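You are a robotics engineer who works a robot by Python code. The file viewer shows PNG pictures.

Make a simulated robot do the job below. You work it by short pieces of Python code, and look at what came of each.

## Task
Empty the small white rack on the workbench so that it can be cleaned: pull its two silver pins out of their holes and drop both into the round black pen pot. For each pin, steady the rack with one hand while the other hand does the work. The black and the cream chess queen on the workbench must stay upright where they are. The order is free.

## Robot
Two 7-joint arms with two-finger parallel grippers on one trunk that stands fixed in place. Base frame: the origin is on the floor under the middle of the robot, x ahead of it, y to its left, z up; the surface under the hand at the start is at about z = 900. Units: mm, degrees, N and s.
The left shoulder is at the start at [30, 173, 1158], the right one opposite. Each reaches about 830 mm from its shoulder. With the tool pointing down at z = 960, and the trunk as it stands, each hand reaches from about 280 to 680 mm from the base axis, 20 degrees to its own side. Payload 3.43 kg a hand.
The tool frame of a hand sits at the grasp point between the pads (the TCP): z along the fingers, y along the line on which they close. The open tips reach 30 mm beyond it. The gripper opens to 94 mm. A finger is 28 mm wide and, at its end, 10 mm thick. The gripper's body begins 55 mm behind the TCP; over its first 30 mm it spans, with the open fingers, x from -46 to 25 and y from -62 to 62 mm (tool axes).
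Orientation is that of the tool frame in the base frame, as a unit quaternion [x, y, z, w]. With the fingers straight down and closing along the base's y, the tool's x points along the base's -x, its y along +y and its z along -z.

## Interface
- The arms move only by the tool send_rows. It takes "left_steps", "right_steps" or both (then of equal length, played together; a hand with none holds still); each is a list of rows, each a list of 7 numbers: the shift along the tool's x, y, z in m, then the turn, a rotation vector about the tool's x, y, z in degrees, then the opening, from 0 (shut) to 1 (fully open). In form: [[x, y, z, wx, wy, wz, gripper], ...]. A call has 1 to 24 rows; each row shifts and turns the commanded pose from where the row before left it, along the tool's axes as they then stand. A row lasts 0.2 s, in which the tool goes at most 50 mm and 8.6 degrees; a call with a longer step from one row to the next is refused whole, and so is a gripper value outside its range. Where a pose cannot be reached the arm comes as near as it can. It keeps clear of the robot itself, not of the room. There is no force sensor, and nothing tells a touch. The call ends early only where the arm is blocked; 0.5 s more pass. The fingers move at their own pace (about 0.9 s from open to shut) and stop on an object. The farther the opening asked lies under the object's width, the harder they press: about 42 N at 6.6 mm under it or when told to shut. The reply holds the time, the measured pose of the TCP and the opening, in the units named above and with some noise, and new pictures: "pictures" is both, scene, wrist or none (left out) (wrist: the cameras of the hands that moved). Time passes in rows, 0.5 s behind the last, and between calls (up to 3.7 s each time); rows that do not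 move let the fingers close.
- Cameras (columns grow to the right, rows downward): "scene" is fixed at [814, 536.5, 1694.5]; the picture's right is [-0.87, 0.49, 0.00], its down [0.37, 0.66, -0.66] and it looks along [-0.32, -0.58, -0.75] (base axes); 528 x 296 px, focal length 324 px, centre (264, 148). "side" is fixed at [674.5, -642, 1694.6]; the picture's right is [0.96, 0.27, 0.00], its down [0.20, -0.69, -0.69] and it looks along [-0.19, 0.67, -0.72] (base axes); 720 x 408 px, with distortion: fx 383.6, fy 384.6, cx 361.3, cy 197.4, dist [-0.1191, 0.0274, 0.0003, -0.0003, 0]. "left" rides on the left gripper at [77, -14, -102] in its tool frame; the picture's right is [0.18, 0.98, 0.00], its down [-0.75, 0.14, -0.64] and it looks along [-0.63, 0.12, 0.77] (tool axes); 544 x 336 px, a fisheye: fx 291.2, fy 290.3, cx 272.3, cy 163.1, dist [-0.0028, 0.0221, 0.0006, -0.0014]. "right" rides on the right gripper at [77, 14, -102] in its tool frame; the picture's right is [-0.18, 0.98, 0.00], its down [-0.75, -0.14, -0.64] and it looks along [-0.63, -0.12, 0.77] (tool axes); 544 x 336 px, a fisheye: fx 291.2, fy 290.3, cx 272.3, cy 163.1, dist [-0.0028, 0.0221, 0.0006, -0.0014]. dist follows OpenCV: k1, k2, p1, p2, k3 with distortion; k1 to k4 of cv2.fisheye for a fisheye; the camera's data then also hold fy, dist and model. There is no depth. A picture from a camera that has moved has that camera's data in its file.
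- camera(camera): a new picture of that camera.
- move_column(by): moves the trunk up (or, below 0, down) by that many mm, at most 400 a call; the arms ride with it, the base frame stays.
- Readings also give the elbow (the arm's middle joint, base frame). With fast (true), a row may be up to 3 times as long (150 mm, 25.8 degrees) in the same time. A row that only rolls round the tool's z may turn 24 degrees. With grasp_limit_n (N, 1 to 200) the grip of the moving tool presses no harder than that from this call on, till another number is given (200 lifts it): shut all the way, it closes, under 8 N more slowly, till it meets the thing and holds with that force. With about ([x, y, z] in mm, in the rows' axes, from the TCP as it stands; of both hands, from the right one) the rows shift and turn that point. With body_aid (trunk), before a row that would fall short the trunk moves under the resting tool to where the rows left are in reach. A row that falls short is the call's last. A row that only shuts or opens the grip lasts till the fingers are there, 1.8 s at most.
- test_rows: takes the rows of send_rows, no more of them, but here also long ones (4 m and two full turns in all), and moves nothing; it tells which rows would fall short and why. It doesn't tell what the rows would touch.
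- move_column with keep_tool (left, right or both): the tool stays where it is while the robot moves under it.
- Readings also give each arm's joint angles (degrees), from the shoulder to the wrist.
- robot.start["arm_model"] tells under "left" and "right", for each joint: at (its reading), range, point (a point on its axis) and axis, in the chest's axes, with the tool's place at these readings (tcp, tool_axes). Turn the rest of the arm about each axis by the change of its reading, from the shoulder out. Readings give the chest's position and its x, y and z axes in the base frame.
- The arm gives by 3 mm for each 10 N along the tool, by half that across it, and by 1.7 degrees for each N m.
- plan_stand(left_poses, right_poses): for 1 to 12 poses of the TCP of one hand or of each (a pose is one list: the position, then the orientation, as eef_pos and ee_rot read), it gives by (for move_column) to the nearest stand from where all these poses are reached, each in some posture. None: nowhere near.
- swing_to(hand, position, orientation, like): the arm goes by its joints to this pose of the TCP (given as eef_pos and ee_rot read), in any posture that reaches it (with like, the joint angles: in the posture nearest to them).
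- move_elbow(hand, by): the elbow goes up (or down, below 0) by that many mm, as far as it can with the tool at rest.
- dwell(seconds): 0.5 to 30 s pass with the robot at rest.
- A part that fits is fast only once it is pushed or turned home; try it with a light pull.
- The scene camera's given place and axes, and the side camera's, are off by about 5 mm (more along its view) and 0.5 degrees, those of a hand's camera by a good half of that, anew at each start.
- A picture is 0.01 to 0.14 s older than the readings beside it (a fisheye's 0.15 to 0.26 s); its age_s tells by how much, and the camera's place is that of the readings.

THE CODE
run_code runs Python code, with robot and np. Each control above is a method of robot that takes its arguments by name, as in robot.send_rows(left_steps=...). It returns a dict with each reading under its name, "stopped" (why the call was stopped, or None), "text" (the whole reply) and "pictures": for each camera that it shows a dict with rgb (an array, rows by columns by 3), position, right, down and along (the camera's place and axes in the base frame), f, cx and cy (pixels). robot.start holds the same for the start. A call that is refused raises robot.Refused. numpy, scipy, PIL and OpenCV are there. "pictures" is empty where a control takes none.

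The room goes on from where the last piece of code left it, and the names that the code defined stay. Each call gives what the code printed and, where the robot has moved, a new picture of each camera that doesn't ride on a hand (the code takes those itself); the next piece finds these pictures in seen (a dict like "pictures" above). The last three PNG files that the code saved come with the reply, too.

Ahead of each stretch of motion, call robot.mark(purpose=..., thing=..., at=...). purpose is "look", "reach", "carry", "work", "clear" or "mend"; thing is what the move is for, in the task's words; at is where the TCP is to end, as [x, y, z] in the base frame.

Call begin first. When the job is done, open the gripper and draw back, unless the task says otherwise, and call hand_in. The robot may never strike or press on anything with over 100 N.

Request:
begin()

```text
The code runs in /workdir/runs/start0.
time: 0.0
left_eef_pos: [422.6, 277.5, 1286.5]
left_ee_rot: [0.0, 1.0, 0.0, 0.0]
left_opening: 94.1
left_joint angles: [-0.4, 10.7, 2.5, 78.8, -20.5, 91.5, 2.5]
left_elbow: [125.5, 275.3, 1449.7]
right_eef_pos: [469.3, -157.6, 1273.7]
right_ee_rot: [0.0, 1.0, 0.0, -0.001]
right_opening: 94.0
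right_joint angles: [-17.7, 22.7, -2.9, 71.9, -18.2, 90.8, 15.6]
right_elbow: [180.0, -225.3, 1440.4]
trunk travel left (down, up): [-275.0, 135.0]
chest position: [-0.8, 1.2, 1158.1]
chest axes: [[1.0, 0.0, 0.0], [0.0, 1.0, 0.0], [0.0, 0.0, 1.0]]
at 0 s; pictures: scene, side
```

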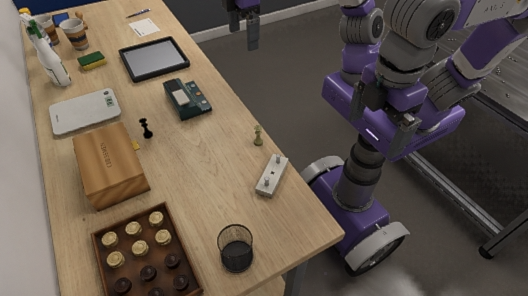

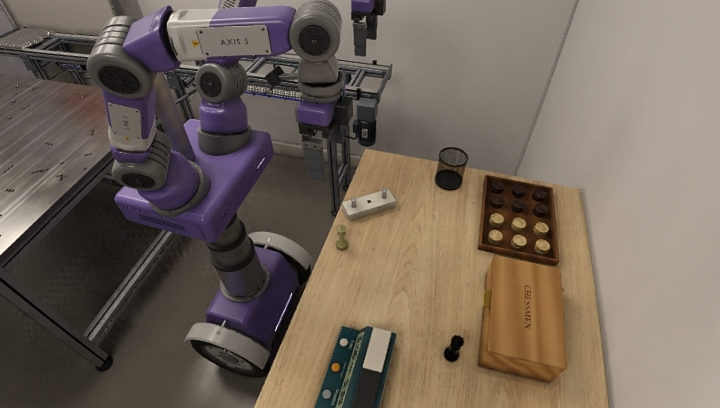

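```python
from PIL import Image
import cv2, json
s=robot.start
print(s.keys())
print(s['text'])
print(s['arm_model'])
P={}
for c in ['scene','side','left','right']:
    r=robot.camera(camera=c)
    p=r['pictures'][c]; P[c]=p
    print(c,{k:v for k,v in p.items() if k!='rgb'})
def save(img,name,sc=1,box=None):
    im=Image.fromarray(img)
    if box: im=im.crop(box)
    im=im.resize((int(im.width*sc),int(im.height*sc)),Image.BICUBIC); im.save(name)
save(P['left']['rgb'],'l.png',2)
save(P['right']['rgb'],'r.png',2)
save(P['scene']['rgb'],'s.png',6,(200,110,350,290))
```

```text
dict_keys(['stopped', 'text', 'time', 'left_eef_pos', 'left_ee_rot', 'left_opening', 'left_joint angles', 'left_elbow', 'right_eef_pos', 'right_ee_rot', 'right_opening', 'right_joint angles', 'right_elbow', 'trunk travel left (down, up)', 'chest position', 'chest axes', 'pictures', 'arm_model'])
time: 0.0
left_eef_pos: [422.6, 277.5, 1286.5]
left_ee_rot: [0.0, 1.0, 0.0, 0.0]
left_opening: 94.1
left_joint angles: [-0.4, 10.7, 2.5, 78.8, -20.5, 91.5, 2.5]
left_elbow: [125.5, 275.3, 1449.7]
right_eef_pos: [469.3, -157.6, 1273.7]
right_ee_rot: [0.0, 1.0, 0.0, -0.001]
right_opening: 94.0
right_joint angles: [-17.7, 22.7, -2.9, 71.9, -18.2, 90.8, 15.6]
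right_elbow: [180.0, -225.3, 1440.4]
trunk travel left (down, up): [-275.0, 135.0]
chest position: [-0.8, 1.2, 1158.1]
chest axes: [[1.0, 0.0, 0.0], [0.0, 1.0, 0.0], [0.0, 0.0, 1.0]]
{'left': {'at': [-0.4, 10.65, 2.5, 78.81, -20.49, 91.49, 2.49], 'range': [[-129.0, 129.0], [-84.0, 118.0], [-147.0, 147.0], [2.0, 147.0], [-164.0, 164.0], [-115.0, 115.0], [-172.0, 172.0]], 'point': [[30.0, 119.2, -148.5], [30.0, 173.4, 0.0], [47.9, 205.9, 89.3], [124.4, 277.8, 292.2], [219.2, 286.1, 327.9], [421.3, 277.3, 333.2], [421.3, 277.3, 263.2]], 'axis': [[0.0, 0.3429, 0.9394], [0.0069, 0.9394, -0.3429], [-0.1849, -0.3358, -0.9236], [0.0497, 0.9354, -0.35], [-0.9987, 0.0434, -0.0259], [0.0434, 0.9991, -0.0001], [0.0, 0.0001, 1.0]], 'slides': [False, False, False, False, False, False, False], 'tcp': [421.3, 277.3, 128.2], 'tool_axes': [[-1.0, -0.0001, 0.0], [-0.0001, 1.0, -0.0001], [0.0, -0.0001, -1.0]]}, 'right': {'at': [-17.71, 22.69, -2.91, 71.87, -18.21, 90.8, 15.57], 'range': [[-129.0, 129.0], [-84.0, 118.0], [-147.0, 147.0], [2.0, 147.0], [-164.0, 164.0], [-115.0, 115.0], [-172.0, 172.0]], 'point': [[30.0, -119.2, -148.5], [30.0, -173.4, 0.0], [65.5, -193.4, 87.7], [180.2, -227.5, 282.4], [274.4, -212.8, 317.4], [469.4, -158.4, 320.2], [469.3, -158.4, 250.2]], 'axis': [[0.0, 0.3429, -0.9394], [-0.3041, 0.8949, 0.3267], [0.3675, -0.2062, 0.9069], [-0.2591, 0.9138, 0.3127], [0.9632, 0.2684, 0.0139], [-0.2684, 0.9633, 0.0003], [-0.0001, 0.0002, -1.0]], 'slides': [False, False, False, False, False, False, False], 'tcp': [469.3, -158.4, 115.2], 'tool_axes': [[-1.0, 0.0, 0.0001], [0.0, 1.0, 0.0002], [-0.0001, 0.0002, -1.0]]}}
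scene {'position': array([ 814. ,  536.5, 1694.5]), 'right': array([-0.8736,  0.4866,  0.    ]), 'down': array([ 0.3654,  0.656 , -0.6604]), 'along': array([-0.3213, -0.5769, -0.7509]), 'f': 324.1, 'cx': 264.0, 'cy': 148.0, 'age_s': 0.047}
side {'position': array([ 674.5, -642. , 1694.6]), 'right': array([0.9616, 0.2743, 0.    ]), 'down': array([ 0.1977, -0.6932, -0.6931]), 'along': array([-0.1901,  0.6665, -0.7208]), 'f': 383.6, 'cx': 361.3, 'cy': 197.4, 'fy': 384.6, 'dist': array([-0.1191,  0.0274,  0.0003, -0.0003,  0.    ]), 'model': 'radial', 'age_s': 0.021}
left {'position': array([ 342.9,  263.2, 1388.9]), 'right': array([-1.858e-01,  9.826e-01, -4.000e-04]), 'down': array([0.7546, 0.1428, 0.6405]), 'along': array([ 0.6294,  0.1187, -0.768 ]), 'f': 291.2, 'cx': 272.3, 'cy': 163.1, 'fy': 290.3, 'dist': array([-0.0028,  0.0221,  0.0006, -0.0014]), 'model': 'fisheye', 'age_s': 0.167}
right {'position': array([ 392.4, -142.2, 1375.5]), 'right': array([0.1834, 0.983 , 0.0013]), 'down': array([ 0.7537, -0.1415,  0.6419]), 'along': array([ 0.6311, -0.1167, -0.7668]), 'f': 291.2, 'cx': 272.3, 'cy': 163.1, 'fy': 290.3, 'dist': array([-0.0028,  0.0221,  0.0006, -0.0014]), 'model': 'fisheye', 'age_s': 0.18}
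at 0 s; pictures: l.png, r.png, s.png
```

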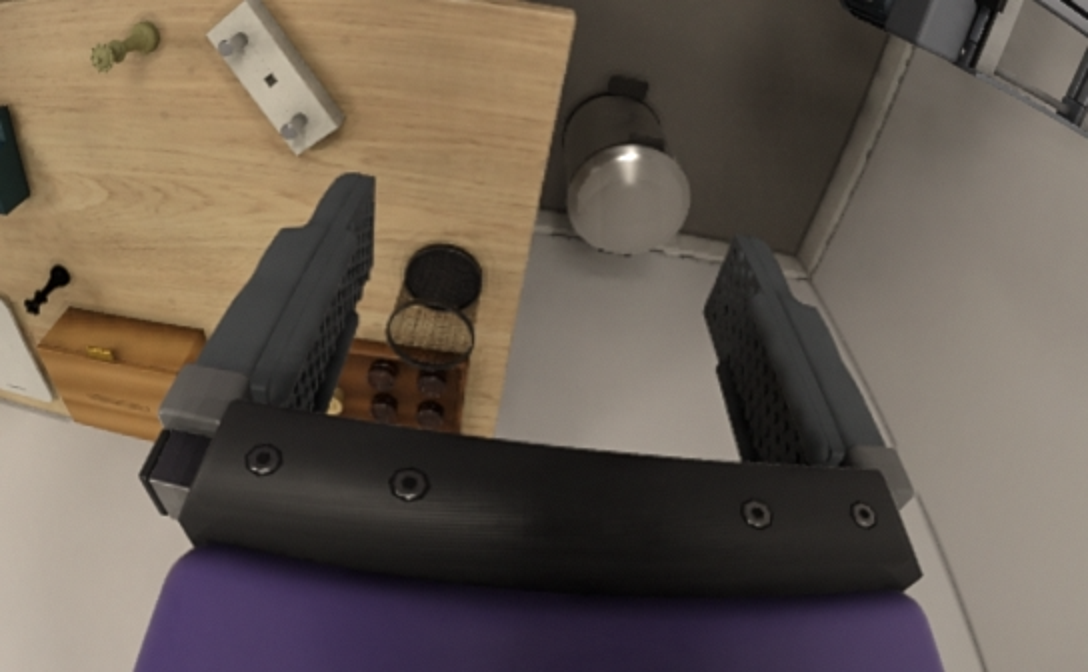

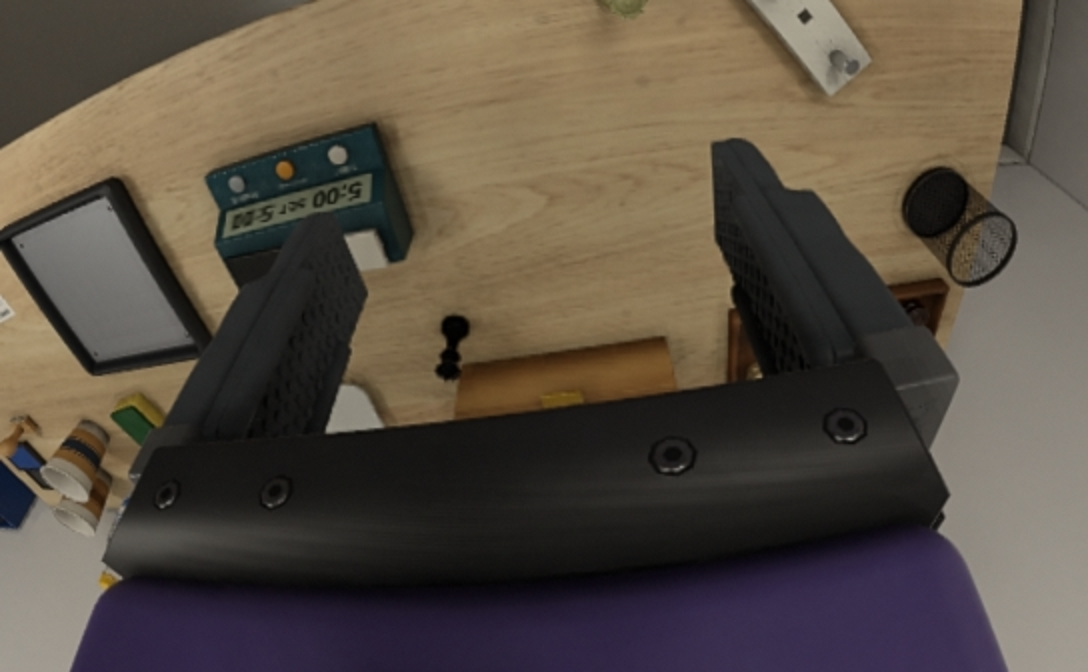

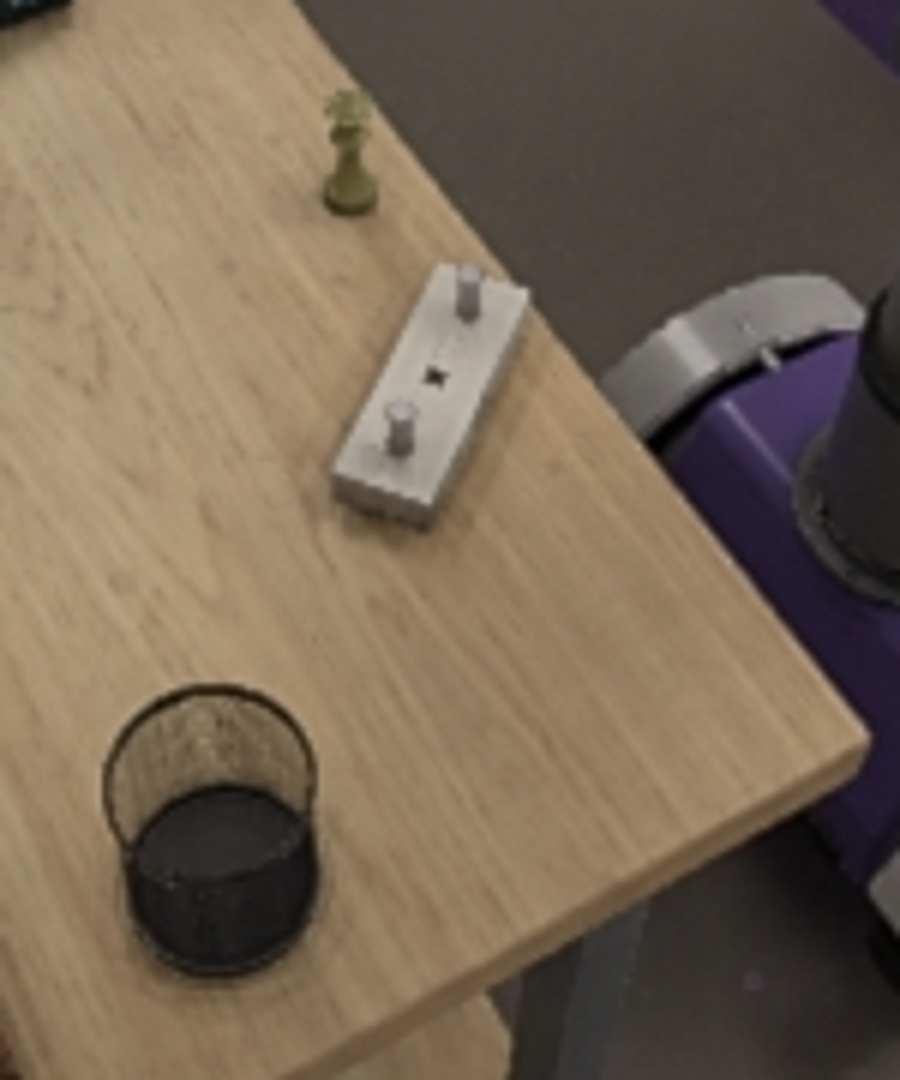

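```python
def ray(p,u,v):
    fy=p.get('fy',p['f'])
    K=np.array([[p['f'],0,p['cx']],[0,fy,p['cy']],[0,0,1.]])
    pt=np.array([[[u,v]]],float)
    if p.get('model')=='fisheye':
        x,y=cv2.fisheye.undistortPoints(pt,K,np.array(p['dist'],float))[0,0]
    elif 'dist' in p:
        x,y=cv2.undistortPointsIter(pt,K,np.array(p['dist'],float),None,None,(3,100,1e-9))[0,0]
    else:
        x,y=(u-p['cx'])/p['f'],(v-p['cy'])/fy
    d=x*p['right']+y*p['down']+p['along']
    return np.array(p['position'],float),d/np.linalg.norm(d)
def proj(p,X):
    X=np.atleast_2d(np.array(X,float))-p['position']
    c=np.stack([X@p['right'],X@p['down'],X@p['along']],1)
    fy=p.get('fy',p['f'])
    K=np.array([[p['f'],0,p['cx']],[0,fy,p['cy']],[0,0,1.]])
    if p.get('model')=='fisheye':
        return cv2.fisheye.projectPoints(c[None],np.zeros(3),np.zeros(3),K,np.array(p['dist'],float))[0][0]
    return cv2.projectPoints(c,np.zeros(3),np.zeros(3),K,np.array(p.get('dist',np.zeros(5)),float))[0][:,0]
def onz(p,u,v,z):
    o,d=ray(p,u,v); return o+d*(z-o[2])/d[2]
def tri(obs):
    A=np.zeros((3,3));b=np.zeros(3);R=[]
    for p,u,v in obs:
        o,d=ray(p,u,v);M=np.eye(3)-np.outer(d,d);A+=M;b+=M@o;R.append((o,M))
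    X=np.linalg.solve(A,b)
    return X,[round(float(np.linalg.norm(M@(X-o))),1) for o,M in R]
from PIL import ImageDraw
def zoom(p,box,sc,name,pts=None,step=10):
    img=p['rgb'] if isinstance(p,dict) else p
    im=Image.fromarray(img).crop(box); im=im.resize((im.width*sc,im.height*sc),Image.BICUBIC)
    d=ImageDraw.Draw(im)
    for u in range((box[0]//step+1)*step,box[2],step):
        x=(u-box[0]+.5)*sc; d.line([x,0,x,8],fill='red'); d.text((x+2,8),str(u),fill='red')
    for v in range((box[1]//step+1)*step,box[3],step):
        y=(v-box[1]+.5)*sc; d.line([0,y,8,y],fill='red'); d.text((10,y-5),str(v),fill='red')
    if pts is not None:
        for u,v in pts:
            x=(u-box[0]+.5)*sc;y=(v-box[1]+.5)*sc
            d.ellipse([x-2,y-2,x+2,y+2],fill='lime')
    im.save(name)
def avg(c,n=6):
    ps=[robot.camera(camera=c)['pictures'][c] for i in range(n)]
    p=dict(ps[-1]); p['rgb']=np.mean([q['rgb'].astype(float) for q in ps],0).round().astype(np.uint8)
    for k in ['position','right','down','along']: p[k]=np.mean([q[k] for q in ps],0)
    return p
P={c:avg(c) for c in ['scene','side','left','right']}
zoom(P['side'],(325,175,410,260),12,'a.png')
zoom(P['scene'],(235,115,305,205),12,'b.png')
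zoom(P['left'],(35,0,185,90),8,'c.png')
```

```text
at 0 s; pictures: a.png, b.png, c.png
```

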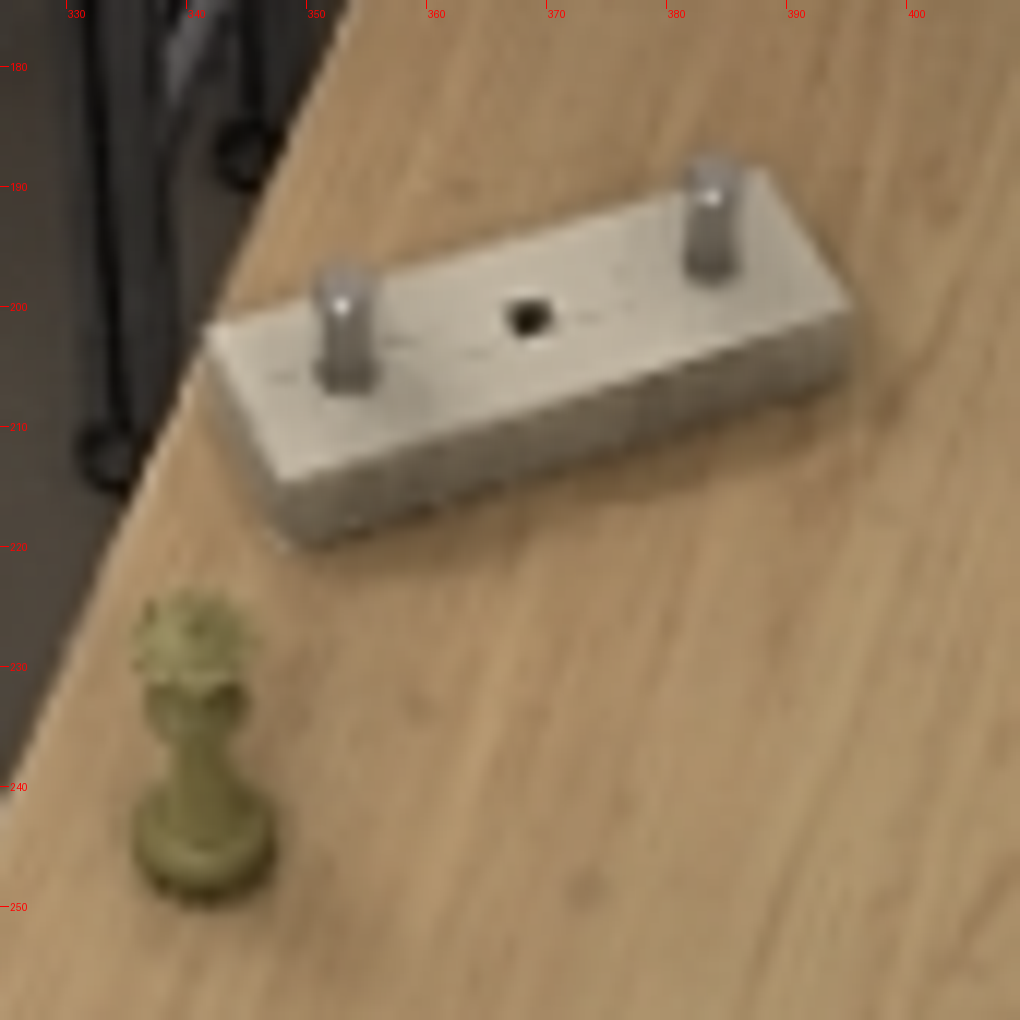

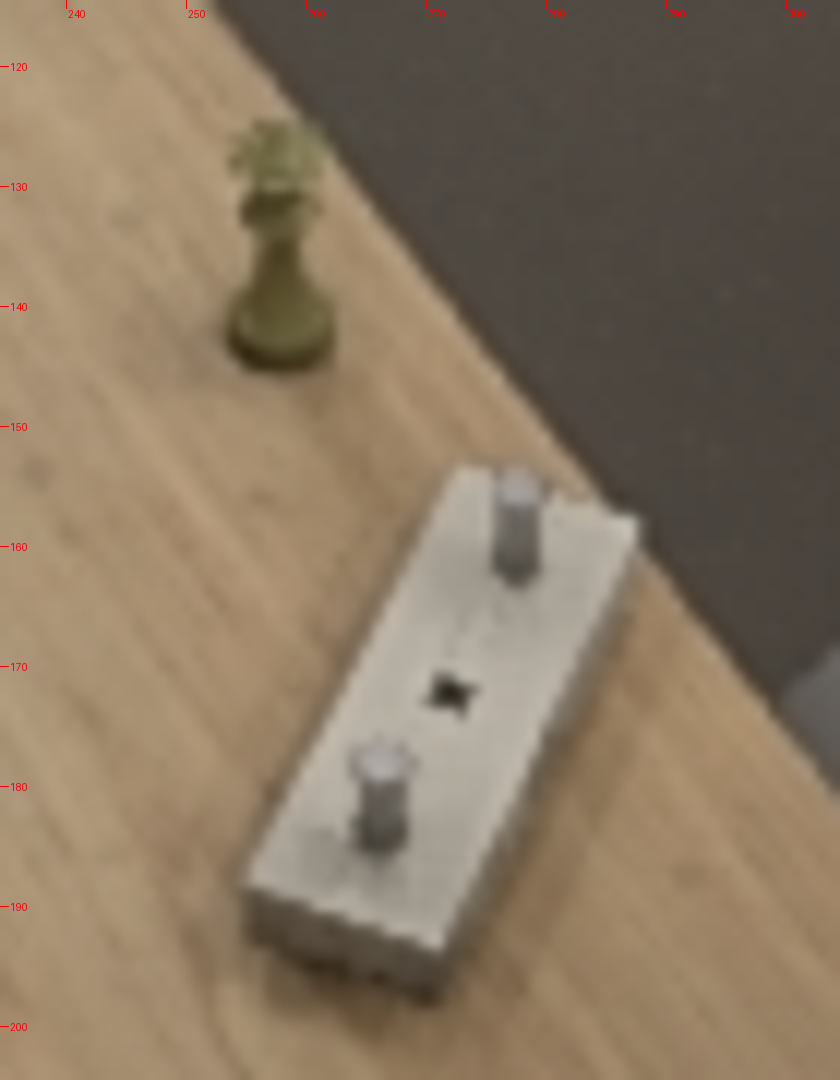

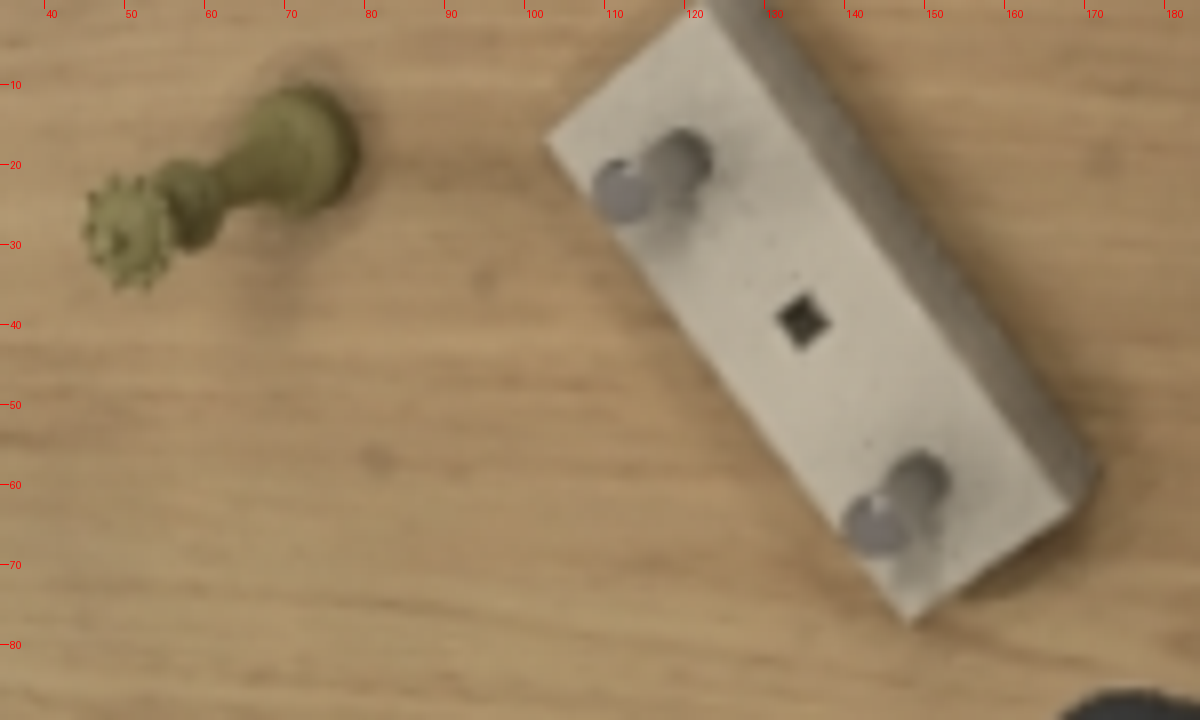

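```python
def z2(box,sc,x,y): return (box[0]+x/sc-.5, box[1]+y/sc-.5)
A=lambda x,y:(P['side'],)+z2((325,175),12,x,y)
B=lambda x,y:(P['scene'],)+z2((235,115),12,x,y)
C=lambda x,y:(P['left'],)+z2((35,0),8,x,y)
F={'hole':[A(528,317),B(450,694),C(803,321)],
 'c_nearR':[A(283,481),B(460,465),C(545,140)],
 'c_nearL':[A(205,328),B(640,517),C(706,-3)],
 'c_farL':[A(760,172),B(443,948),C(1072,509)],
 'c_farR':[A(851,303),B(245,882),C(909,623)],
 'pinA_top':[A(345,285),B(518,488),C(623,191)],
 'pinB_top':[A(715,177),B(383,762),C(876,524)],
 'pinA_base':[A(347,375),B(516,567),C(680,161)],
 'pinB_base':[A(711,264),B(381,832),C(918,483)],
 'queen_top':[A(194,628),B(276,148),C(120,240)],
 'queen_base':[A(205,848),B(281,330),C(304,150)],
 'farL_bot':[B(437,1000),C(1102,470)],
 'nearR_bot':[A(290,553)],
}
for k,o in F.items():
    if len(o)>1: 
        X,e=tri(o);print(k,X.round(1),e)
zoom(P['right'],(290,0,520,150),5,'a.png')
zoom(P['left'],(180,110,260,195),10,'b.png')
zoom(P['side'],(425,135,480,200),12,'c.png')
```

```text
hole [501.9  51.  930.5] [7.1, 12.9, 7.8]
c_nearR [463.  -11.5 930.7] [7.0, 12.7, 7.7]
c_nearL [431.8  27.2 931.1] [6.5, 13.3, 8.9]
c_farL [540.8 113.3 928.7] [6.2, 12.1, 7.8]
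c_farR [571.9  75.5 930.4] [7.3, 13.0, 7.7]
pinA_top [466.9  22.9 959.1] [6.9, 12.9, 8.2]
pinB_top [536.9  78.9 958.1] [6.7, 12.7, 8.4]
pinA_base [467.2  22.9 930.1] [6.9, 12.2, 7.1]
pinB_base [537.5  78.5 930.8] [6.7, 12.3, 7.7]
queen_top [471.8 -93.7 978.3] [7.7, 12.6, 7.4]
queen_base [471.2 -94.2 906.6] [7.1, 12.6, 7.7]
farL_bot [544.  104.7 887.6] [8.3, 8.3]
at 0 s; pictures: a.png, b.png, c.png
```

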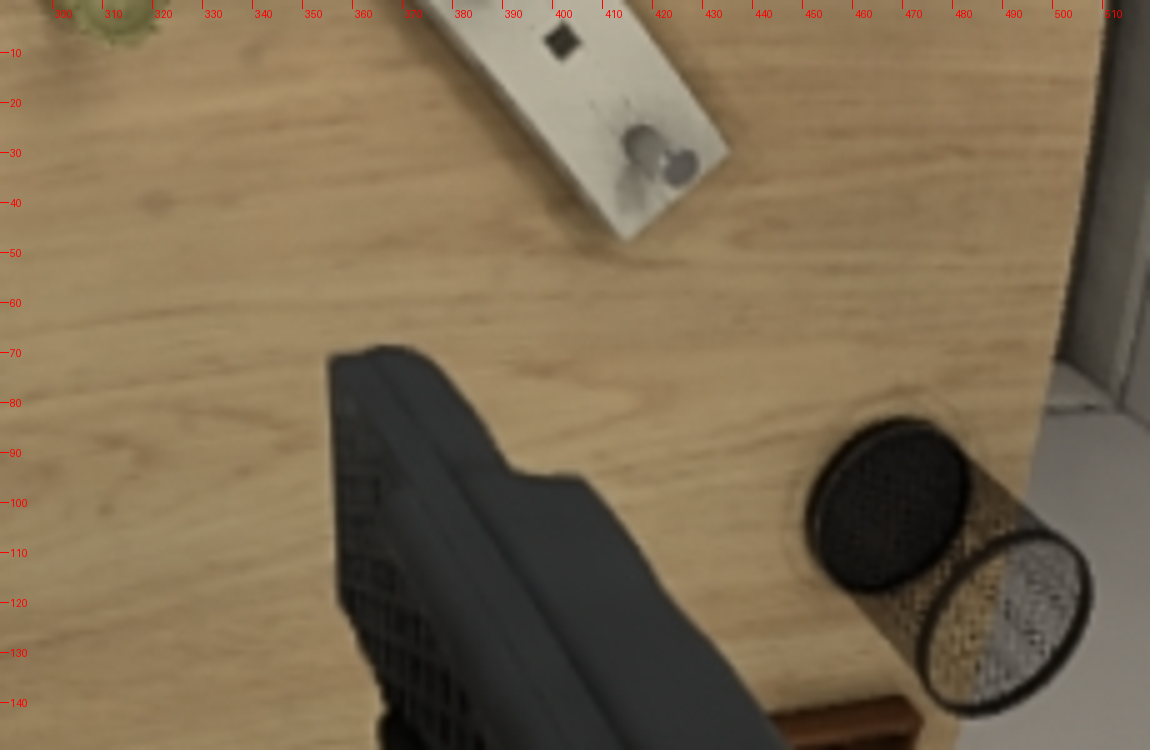

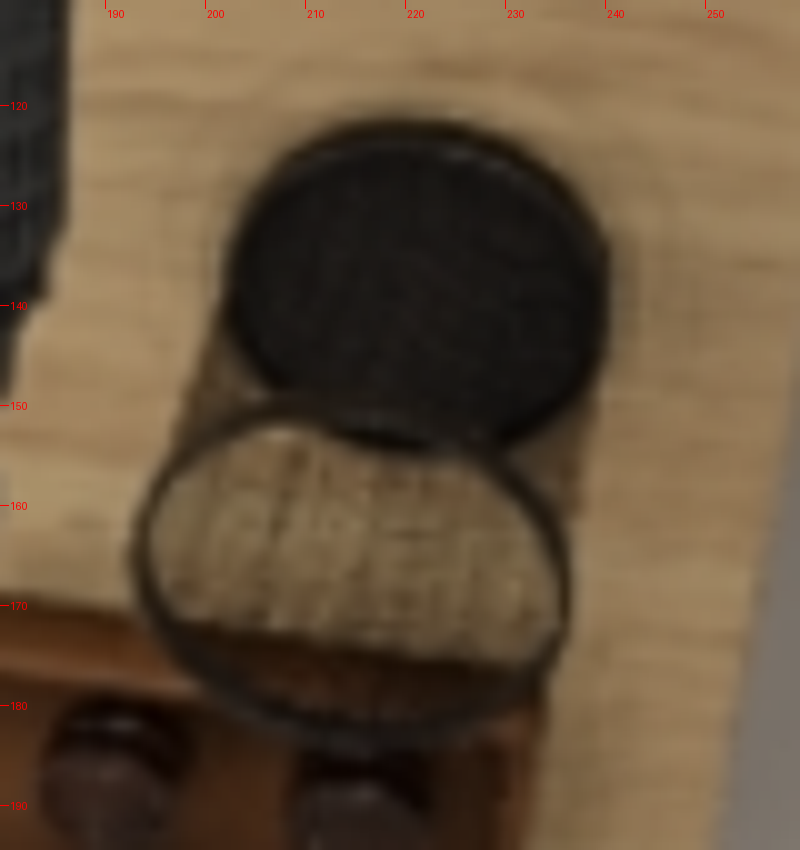

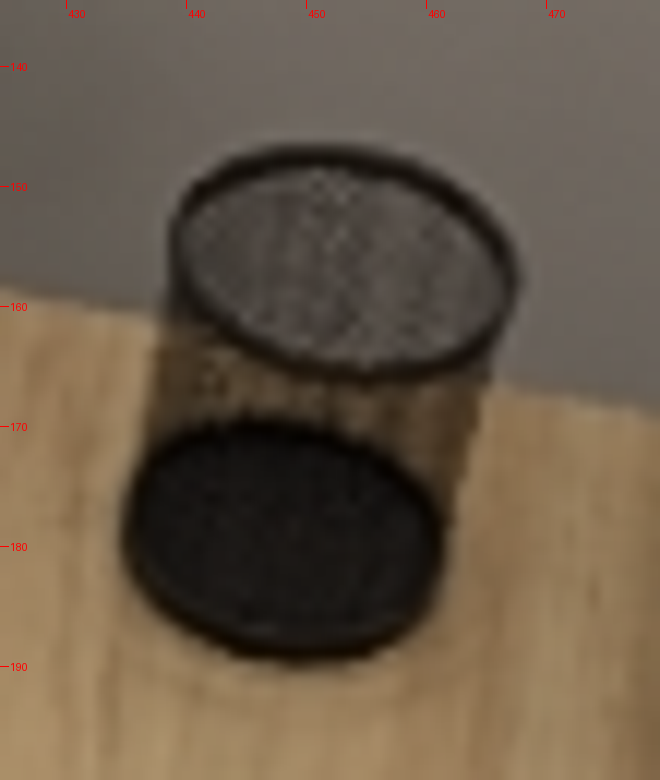

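```python
D=lambda x,y:(P['right'],)+z2((290,0),5,x,y)
F['hole'].append(D(562,41)); F['c_farL'].append(D(731,152)); F['c_farR'].append(D(626,241))
F['pinB_top'].append(D(680,168)); F['pinB_base'].append(D(641,142))
F['pot_top']=[D(1005,624),(P['left'],)+z2((180,110),10,352,575),(P['side'],)+z2((425,135),12,344,263),(P['scene'],)+z2((200,110),6,211,783)]
F['pot_bot']=[D(888,506),(P['left'],)+z2((180,110),10,418,286),(P['side'],)+z2((425,135),12,284,541),(P['scene'],)+z2((200,110),6,222,880)]
F['knot']=[A(584,890),C(378,460),D(157,202),B(35,470)]
F.pop('nearR_bot',None)
for k,o in F.items():
    X,e=tri(o);print(k,X.round(1),e)
for k in ['hole','c_farL','c_farR','pinB_top','pot_top','pot_bot','knot']:
    o=[q for q in F[k] if q[0] is P['left'] or q[0] is P['right']]
    print('hands',k,*tri(o))
save(P['scene']['rgb'],'a.png',3); save(P['side']['rgb'],'b.png',2)
```

```text
hole [497.9  49.9 927. ] [7.9, 15.7, 4.8, 11.3]
c_nearR [463.  -11.5 930.7] [7.0, 12.7, 7.7]
c_nearL [431.8  27.2 931.1] [6.5, 13.3, 8.9]
c_farL [537.4 113.  925.6] [6.7, 14.8, 4.7, 9.9]
c_farR [568.5  74.5 926.4] [8.4, 15.6, 4.5, 10.8]
pinA_top [466.9  22.9 959.1] [6.9, 12.9, 8.2]
pinB_top [533.5  78.3 954.9] [7.5, 15.4, 5.1, 10.1]
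pinA_base [467.2  22.9 930.1] [6.9, 12.2, 7.1]
pinB_base [533.6  77.9 927.2] [7.5, 15.4, 4.2, 11.3]
queen_top [471.8 -93.7 978.3] [7.7, 12.6, 7.4]
queen_base [471.2 -94.2 906.6] [7.1, 12.6, 7.7]
farL_bot [544.  104.7 887.6] [8.3, 8.3]
pot_top [699.2 220.7 994.5] [8.8, 4.3, 7.7, 14.2]
pot_bot [699.2 220.2 904. ] [9.3, 4.9, 8.4, 15.5]
knot [547.5 -83.7 901.4] [8.3, 5.3, 11.6, 16.2]
hands hole [493.38343711  51.49035465 919.2714707 ] [5.2, 5.2]
hands c_farL [533.25909904 115.64631513 919.28044232] [4.2, 4.2]
hands c_farR [565.08655494  76.0713906  918.27184475] [4.8, 4.8]
hands pinB_top [529.24291608  80.63560609 947.95392789] [3.9, 3.9]
hands pot_top [695.30892535 223.00889541 989.54983563] [2.7, 2.7]
hands pot_bot [695.24908451 222.48410018 897.70127706] [2.7, 2.7]
hands knot [544.45520716 -84.44045548 890.66032567] [5.4, 5.4]
at 0 s; pictures: a.png, b.png
```

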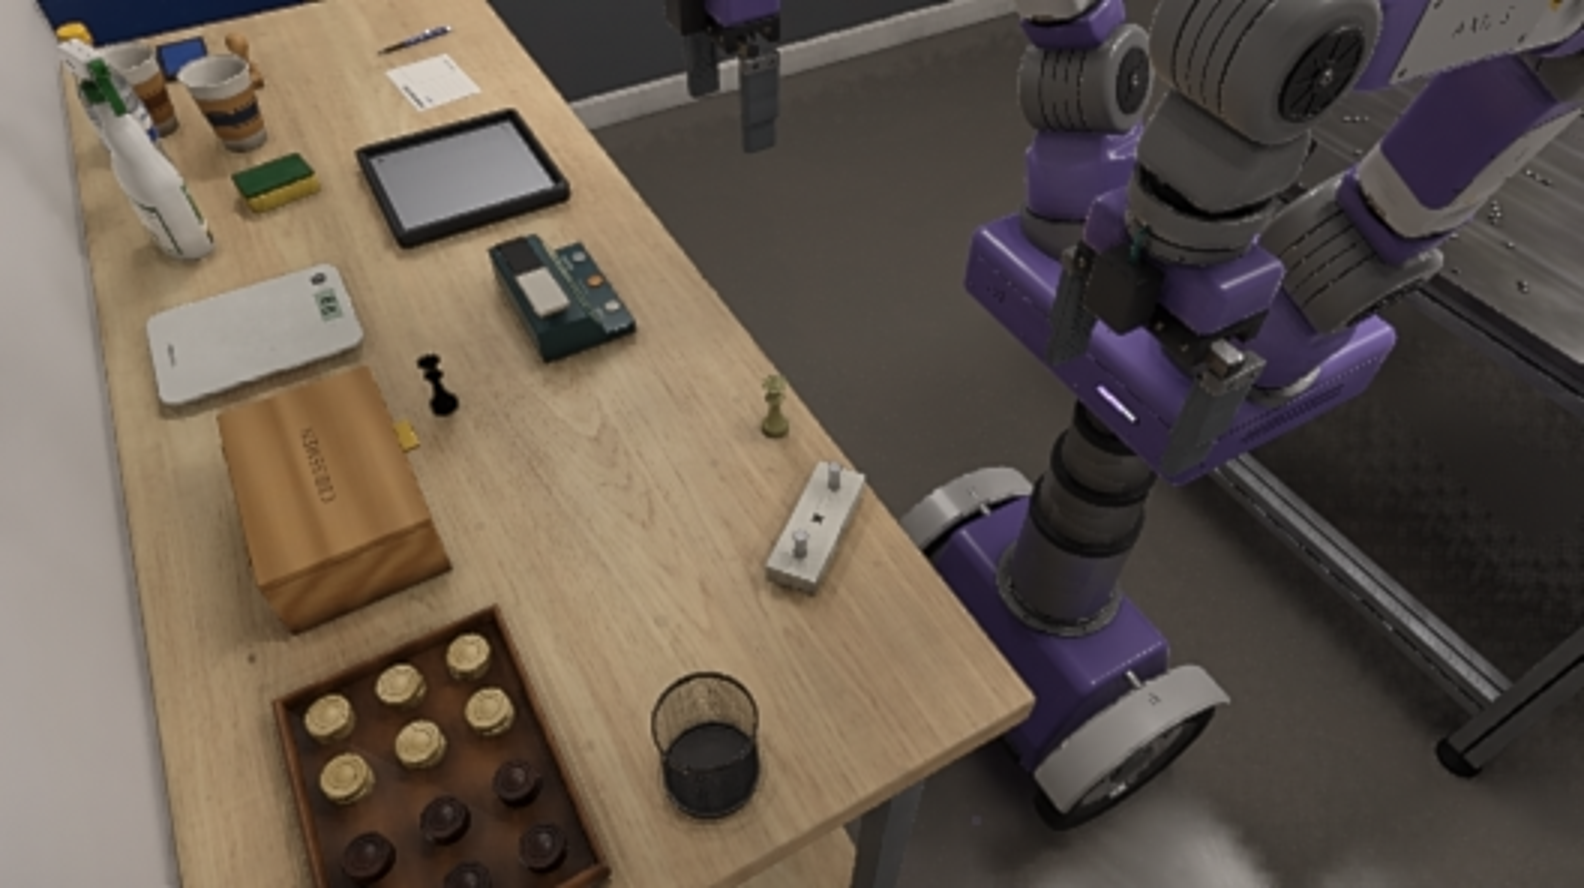

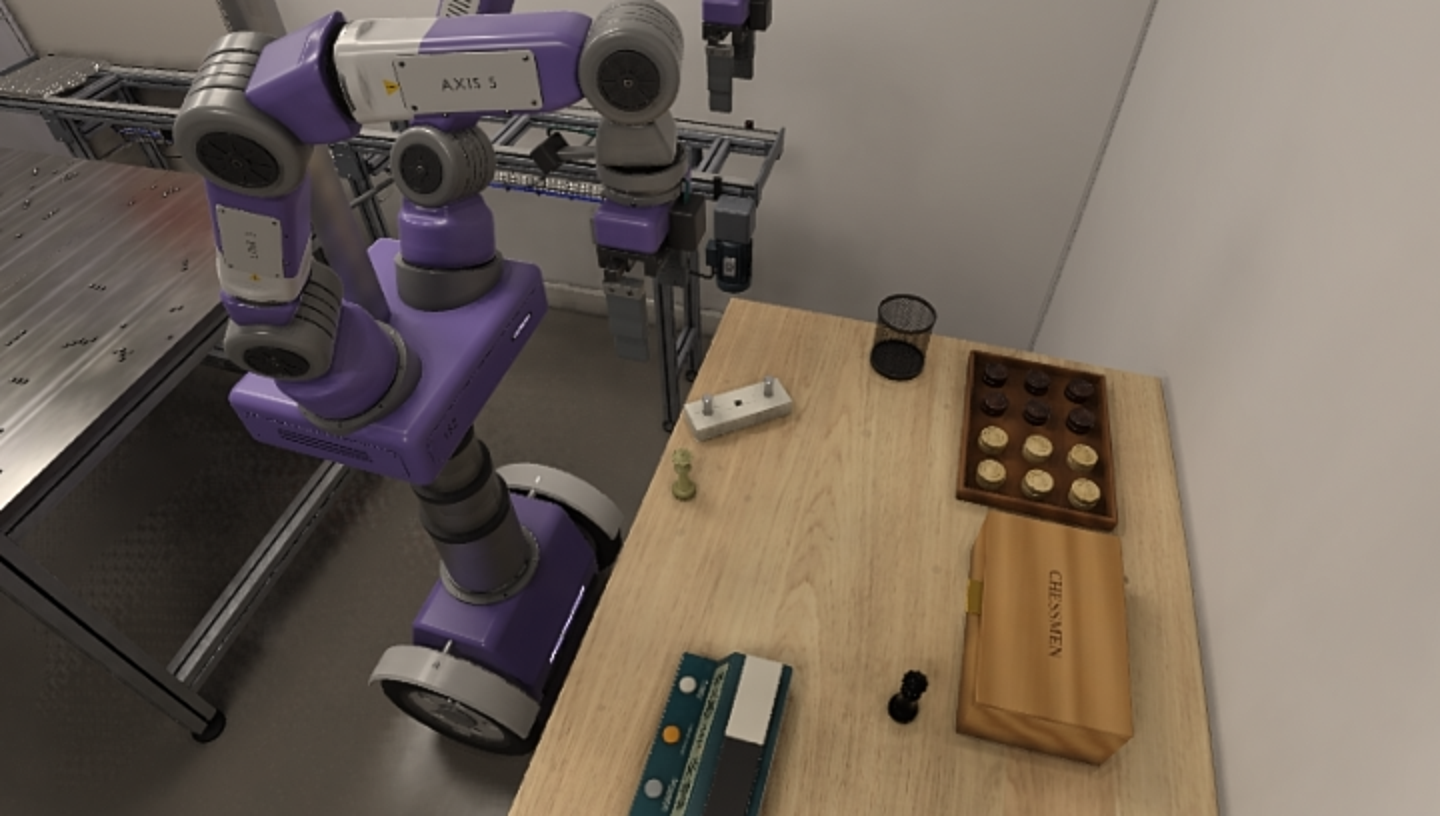

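```python
from scipy.spatial.transform import Rotation as Rot
def rd(n=10):
    rs=[robot.camera(camera='scene') for i in range(n)]
    return rs
r=robot.camera(camera='scene'); print(r.keys()); print(r['text'])
def tips(pos,q,op):
    R=Rot.from_quat(q).as_matrix()
    return np.array([np.array(pos)+R@np.array([sx*14,sy*(op/2+t),30]) for sy in(-1,1) for sx in (-1,1) for t in (0,10)])
TL=tips(s['left_eef_pos'],s['left_ee_rot'],94);TR=tips(s['right_eef_pos'],s['right_ee_rot'],94)
zoom(P['scene'],(215,0,275,60),14,'a.png',proj(P['scene'],TR))
zoom(P['scene'],(340,90,430,170),12,'b.png',proj(P['scene'],TL))
zoom(P['side'],(290,0,400,190),6,'c.png',np.vstack([proj(P['side'],TL),proj(P['side'],TR)]))
```

```text
dict_keys(['stopped', 'text', 'taken', 'pictures'])
taken
at 0 s; pictures: a.png, b.png, c.png
```

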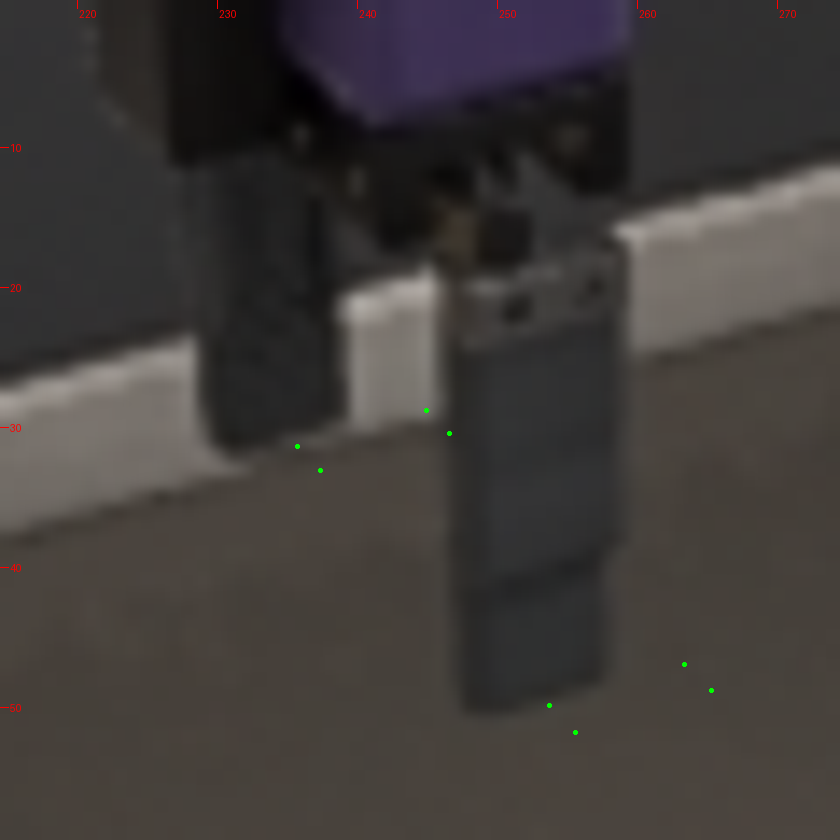

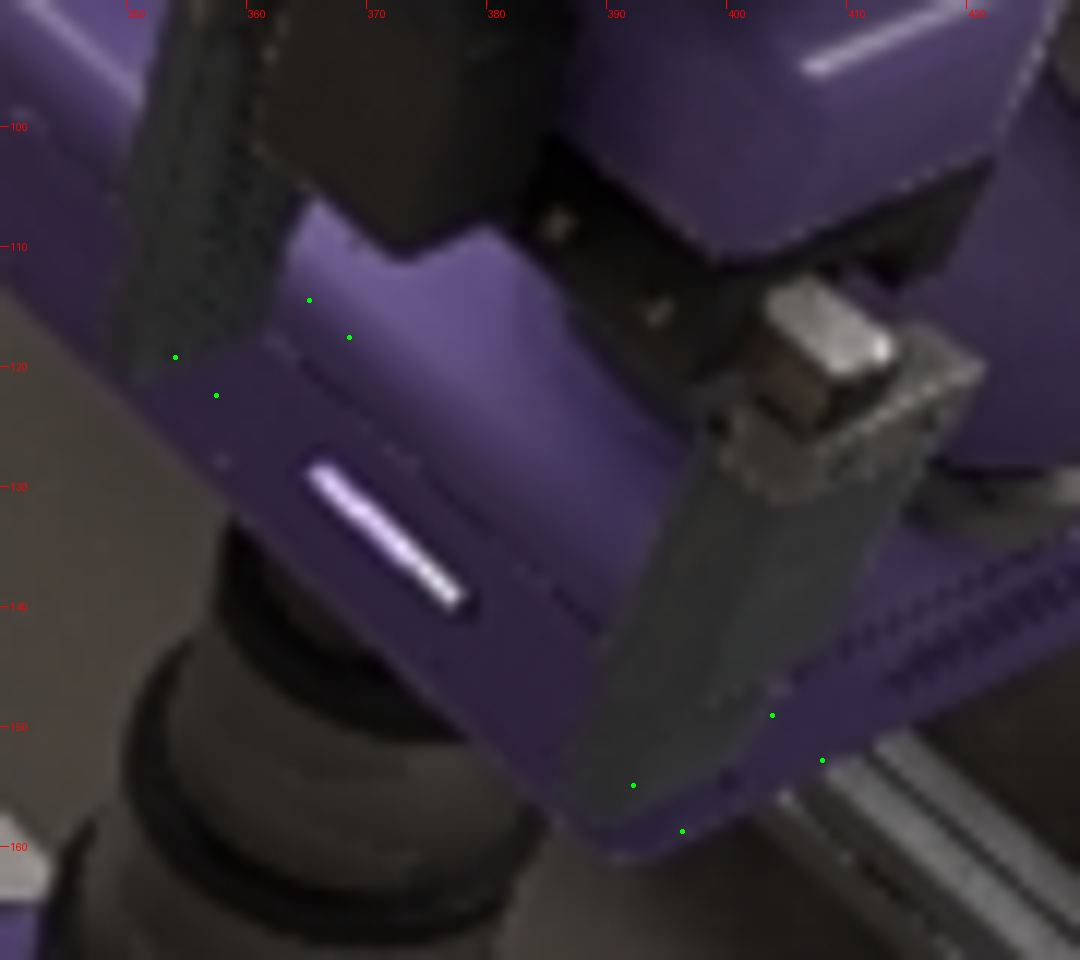

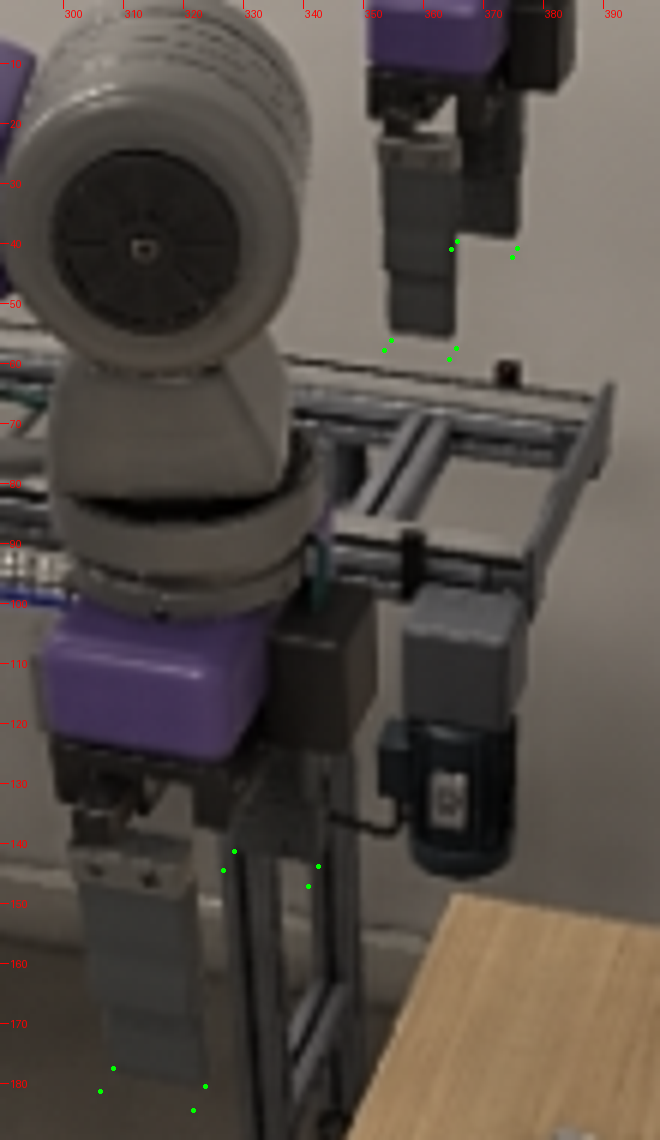

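```python
from scipy.optimize import least_squares
for c in P: P[c]['cam']=c
def corr(p,d):
    q=dict(p); R=np.stack([p['right'],p['down'],p['along']],1)
    U,_,Vt=np.linalg.svd(R);R=U@Vt
    q['position']=p['position']+R@d[:3]
    R2=R@Rot.from_rotvec(np.radians(d[3:])).as_matrix()
    q['right'],q['down'],q['along']=R2.T
    return q
def tp(hand,x,y,z,st=s):
    return np.array(st[hand+'_eef_pos'])+Rot.from_quat(st[hand+'_ee_rot']).apply([x,y,z])
Kn=[(tp('right',0,-47,30),P['scene'])+z2((215,0),14,283,443),(tp('right',0,53,30),P['scene'])+z2((215,0),14,540,700),
    (tp('left',0,-47,30),P['scene'])+z2((340,90),12,197,362),(tp('left',0,53,30),P['scene'])+z2((340,90),12,670,790),
    (tp('left',0,-53,30),P['side'])+z2((290,0),6,422,334),(tp('left',0,47,30),P['side'])+z2((290,0),6,486,235),
    (tp('right',0,-53,30),P['side'])+z2((290,0),6,155,1076),(tp('right',0,47,30),P['side'])+z2((290,0),6,275,855)]
# more far-flung points
S3=lambda x,y:(P['scene'],)+z2((0,0),3,x,y); S2=lambda x,y:(P['side'],)+z2((0,0),2,x,y)
L2=lambda x,y:(P['left'],)+z2((0,0),2,x,y); R2_=lambda x,y:(P['right'],)+z2((0,0),2,x,y)
F['tcorner']=[S3(1033,699),S2(731,298),L2(575,11)]
F['orange']=[S3(595,281),S2(671,734),R2_(285,170)]
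F['white']=[S3(612,305),S2(688,685),R2_(337,155)]
F['bq_base']=[S3(444,403),S2(903,709),R2_(455,328),L2(59,276)]
F.pop('farL_bot',None)
cams=['scene','side','left','right']
def BA(F,Kn,zt=None,verbose=True):
    names=list(F); X0=np.array([tri(F[k])[0] for k in names])
    pics=[]
    for o in list(F.values()):
        for q in o:
            if not any(q[0] is p for p in pics): pics.append(q[0])
    for k in Kn:
        if not any(k[1] is p for p in pics): pics.append(k[1])
    idx=lambda p:[i for i,x in enumerate(pics) if x is p][0]
    n=len(pics)
    def unpack(x):
        d={c:x[6*i:6*i+6] for i,c in enumerate(cams)}
        e=x[24:24+6*n].reshape(-1,6)
        return d,e,x[24+6*n:].reshape(-1,3)
    def res(x):
        d,e,X=unpack(x); cp=[corr(p,d[p['cam']]+e[i]) for i,p in enumerate(pics)];r=[]
        for k,Xk in zip(names,X):
            for p,u,v in F[k]: r+=list((proj(cp[idx(p)],Xk)[0]-(u,v))/(0.5 if p['cam'] in('scene','side') else 0.7))
        for Xk,p,u,v,*w in Kn: r+=list((proj(cp[idx(p)],Xk)[0]-(u,v))/(w[0] if w else 1.0))
        for c in cams:
            sg=np.array([5,5,8,.5,.5,.5])*(1 if c in('scene','side') else .6); r+=list(d[c]/sg)
        for i,p in enumerate(pics):
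            r+=list(e[i]/(np.array([.5,.5,.5,.06,.06,.06]) if p['cam'] in('left','right') else 1e-2))
        if zt: r.append((X[names.index('knot'),2]-zt[0])/zt[1])
        return np.array(r)
    x0=np.r_[np.zeros(24+6*n),X0.ravel()]
    so=least_squares(res,x0,loss='soft_l1',f_scale=2)
    d,e,X=unpack(so.x); sd=np.sqrt(np.diag(np.linalg.inv(so.jac.T@so.jac)))[24+6*n:].reshape(-1,3)
    if verbose:
        print('cost',so.cost,len(so.fun))
        for c in cams: print(c,d[c].round(2))
        for k,a,b in zip(names,X,sd):
            print(k,a.round(1),b.round(1),[round(float(np.linalg.norm(proj(corr(p,d[p['cam']]+e[idx(p)]),a)[0]-(u,v))),1) for p,u,v in F[k]])
    return d,dict(zip(names,X))
np.set_printoptions(suppress=True,linewidth=160)
dc,W=BA(F,Kn)
```

```text
cost 16.828772578142605 190
scene [ 5.05 -0.78  4.89 -0.    0.8  -0.08]
side [ 0.46  0.9   0.08 -0.4  -0.23  0.25]
left [-2.32 -0.2  -1.52  0.01 -0.38  0.28]
right [ 2.65  1.81  7.03 -0.18  0.11  0.12]
hole [494.3  48.9 925.8] [1.7 1.7 2.5] [0.2, 0.0, 0.3, 0.2]
c_nearR [455.  -13.2 926.4] [1.8 1.9 2.5] [0.1, 0.1, 0.1]
c_nearL [423.8  26.  926.2] [1.8 1.8 2.6] [0.1, 0.5, 0.5]
c_farL [534.  111.6 924.6] [1.8 1.8 2.5] [0.4, 0.3, 0.2, 0.4]
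c_farR [564.6  72.8 925.6] [1.8 1.8 2.5] [0.3, 0.1, 0.4, 0.4]
pinA_top [459.2  21.4 954.9] [1.7 1.8 2.3] [0.1, 0.2, 0.2]
pinB_top [529.9  77.  954. ] [1.7 1.7 2.3] [0.1, 0.2, 0.3, 0.3]
pinA_base [459.4  21.1 925.9] [1.8 1.8 2.5] [0.0, 0.5, 0.5]
pinB_base [530.   76.5 926.2] [1.7 1.8 2.5] [0.1, 0.1, 0.4, 0.4]
queen_top [463.5 -95.2 974.9] [1.7 1.9 2.2] [0.1, 0.1, 0.1]
queen_base [462.6 -96.1 902.3] [1.9 2.  2.7] [0.1, 0.2, 0.3]
pot_top [695.2 217.3 993.6] [1.9 1.9 2.4] [0.2, 0.2, 0.0, 0.1]
pot_bot [695.3 217.1 903.1] [2.1 2.  2.9] [0.2, 0.4, 0.1, 0.2]
knot [542.9 -84.4 901.1] [1.9 1.9 2.7] [0.1, 0.2, 0.0, 0.1]
tcorner [414.1 296.5 895.2] [2.1 2.1 3.3] [0.8, 0.6, 1.2]
orange [ 547.3 -399.7  924.8] [2.2 2.8 3.2] [0.2, 0.1, 0.1]
white [ 547.5 -346.7  924.8] [2.1 2.6 3.1] [0.2, 0.3, 0.3]
bq_base [ 768.2 -305.1  905.3] [2.5 2.6 3.2] [0.1, 0.1, 0.1, 0.2]
at 0 s; pictures: none, as the robot has not moved
```

```python
PC={c:corr(P[c],dc[c]) for c in cams}
def boxedges(b):
    (x0,x1),(y0,y1),(z0,z1)=b
    V=np.array([[x,y,z] for x in(x0,x1) for y in(y0,y1) for z in(z0,z1)],float)
    E=[(i,j) for i in range(8) for j in range(i) if bin(i^j).count('1')==1]
    return V,E
def drawboxes(p,box,sc,name,items):
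    zoom(p,box,sc,name); im=Image.open(name); d=ImageDraw.Draw(im)
    for pos,R,b,col in items:
        V,E=boxedges(b); V=np.array(pos)+R.apply(V)
        for i,j in E:
            uv=proj(p,np.linspace(V[i],V[j],6)); d.line([tuple((q-box[:2]+.5)*sc) for q in uv],fill=col)
    im.save(name)
R0=Rot.from_quat([0,1,0,0])
bx=[(((-46,25),(-62,62),(-85,-55)),'lime'),(((67,87),(4,24),(-112,-92)),'yellow')]
drawboxes(PC['side'],(250,0,400,190),6,'a.png',[(s['right_eef_pos'],R0,b,c) for b,c in bx]+[(s['left_eef_pos'],R0,b,c) for b,c in bx[:1]])
drawboxes(PC['scene'],(330,0,480,170),6,'b.png',[(s['left_eef_pos'],R0,b,c) for b,c in bx[:1]])
```

```text
at 0 s; pictures: a.png, b.png
```

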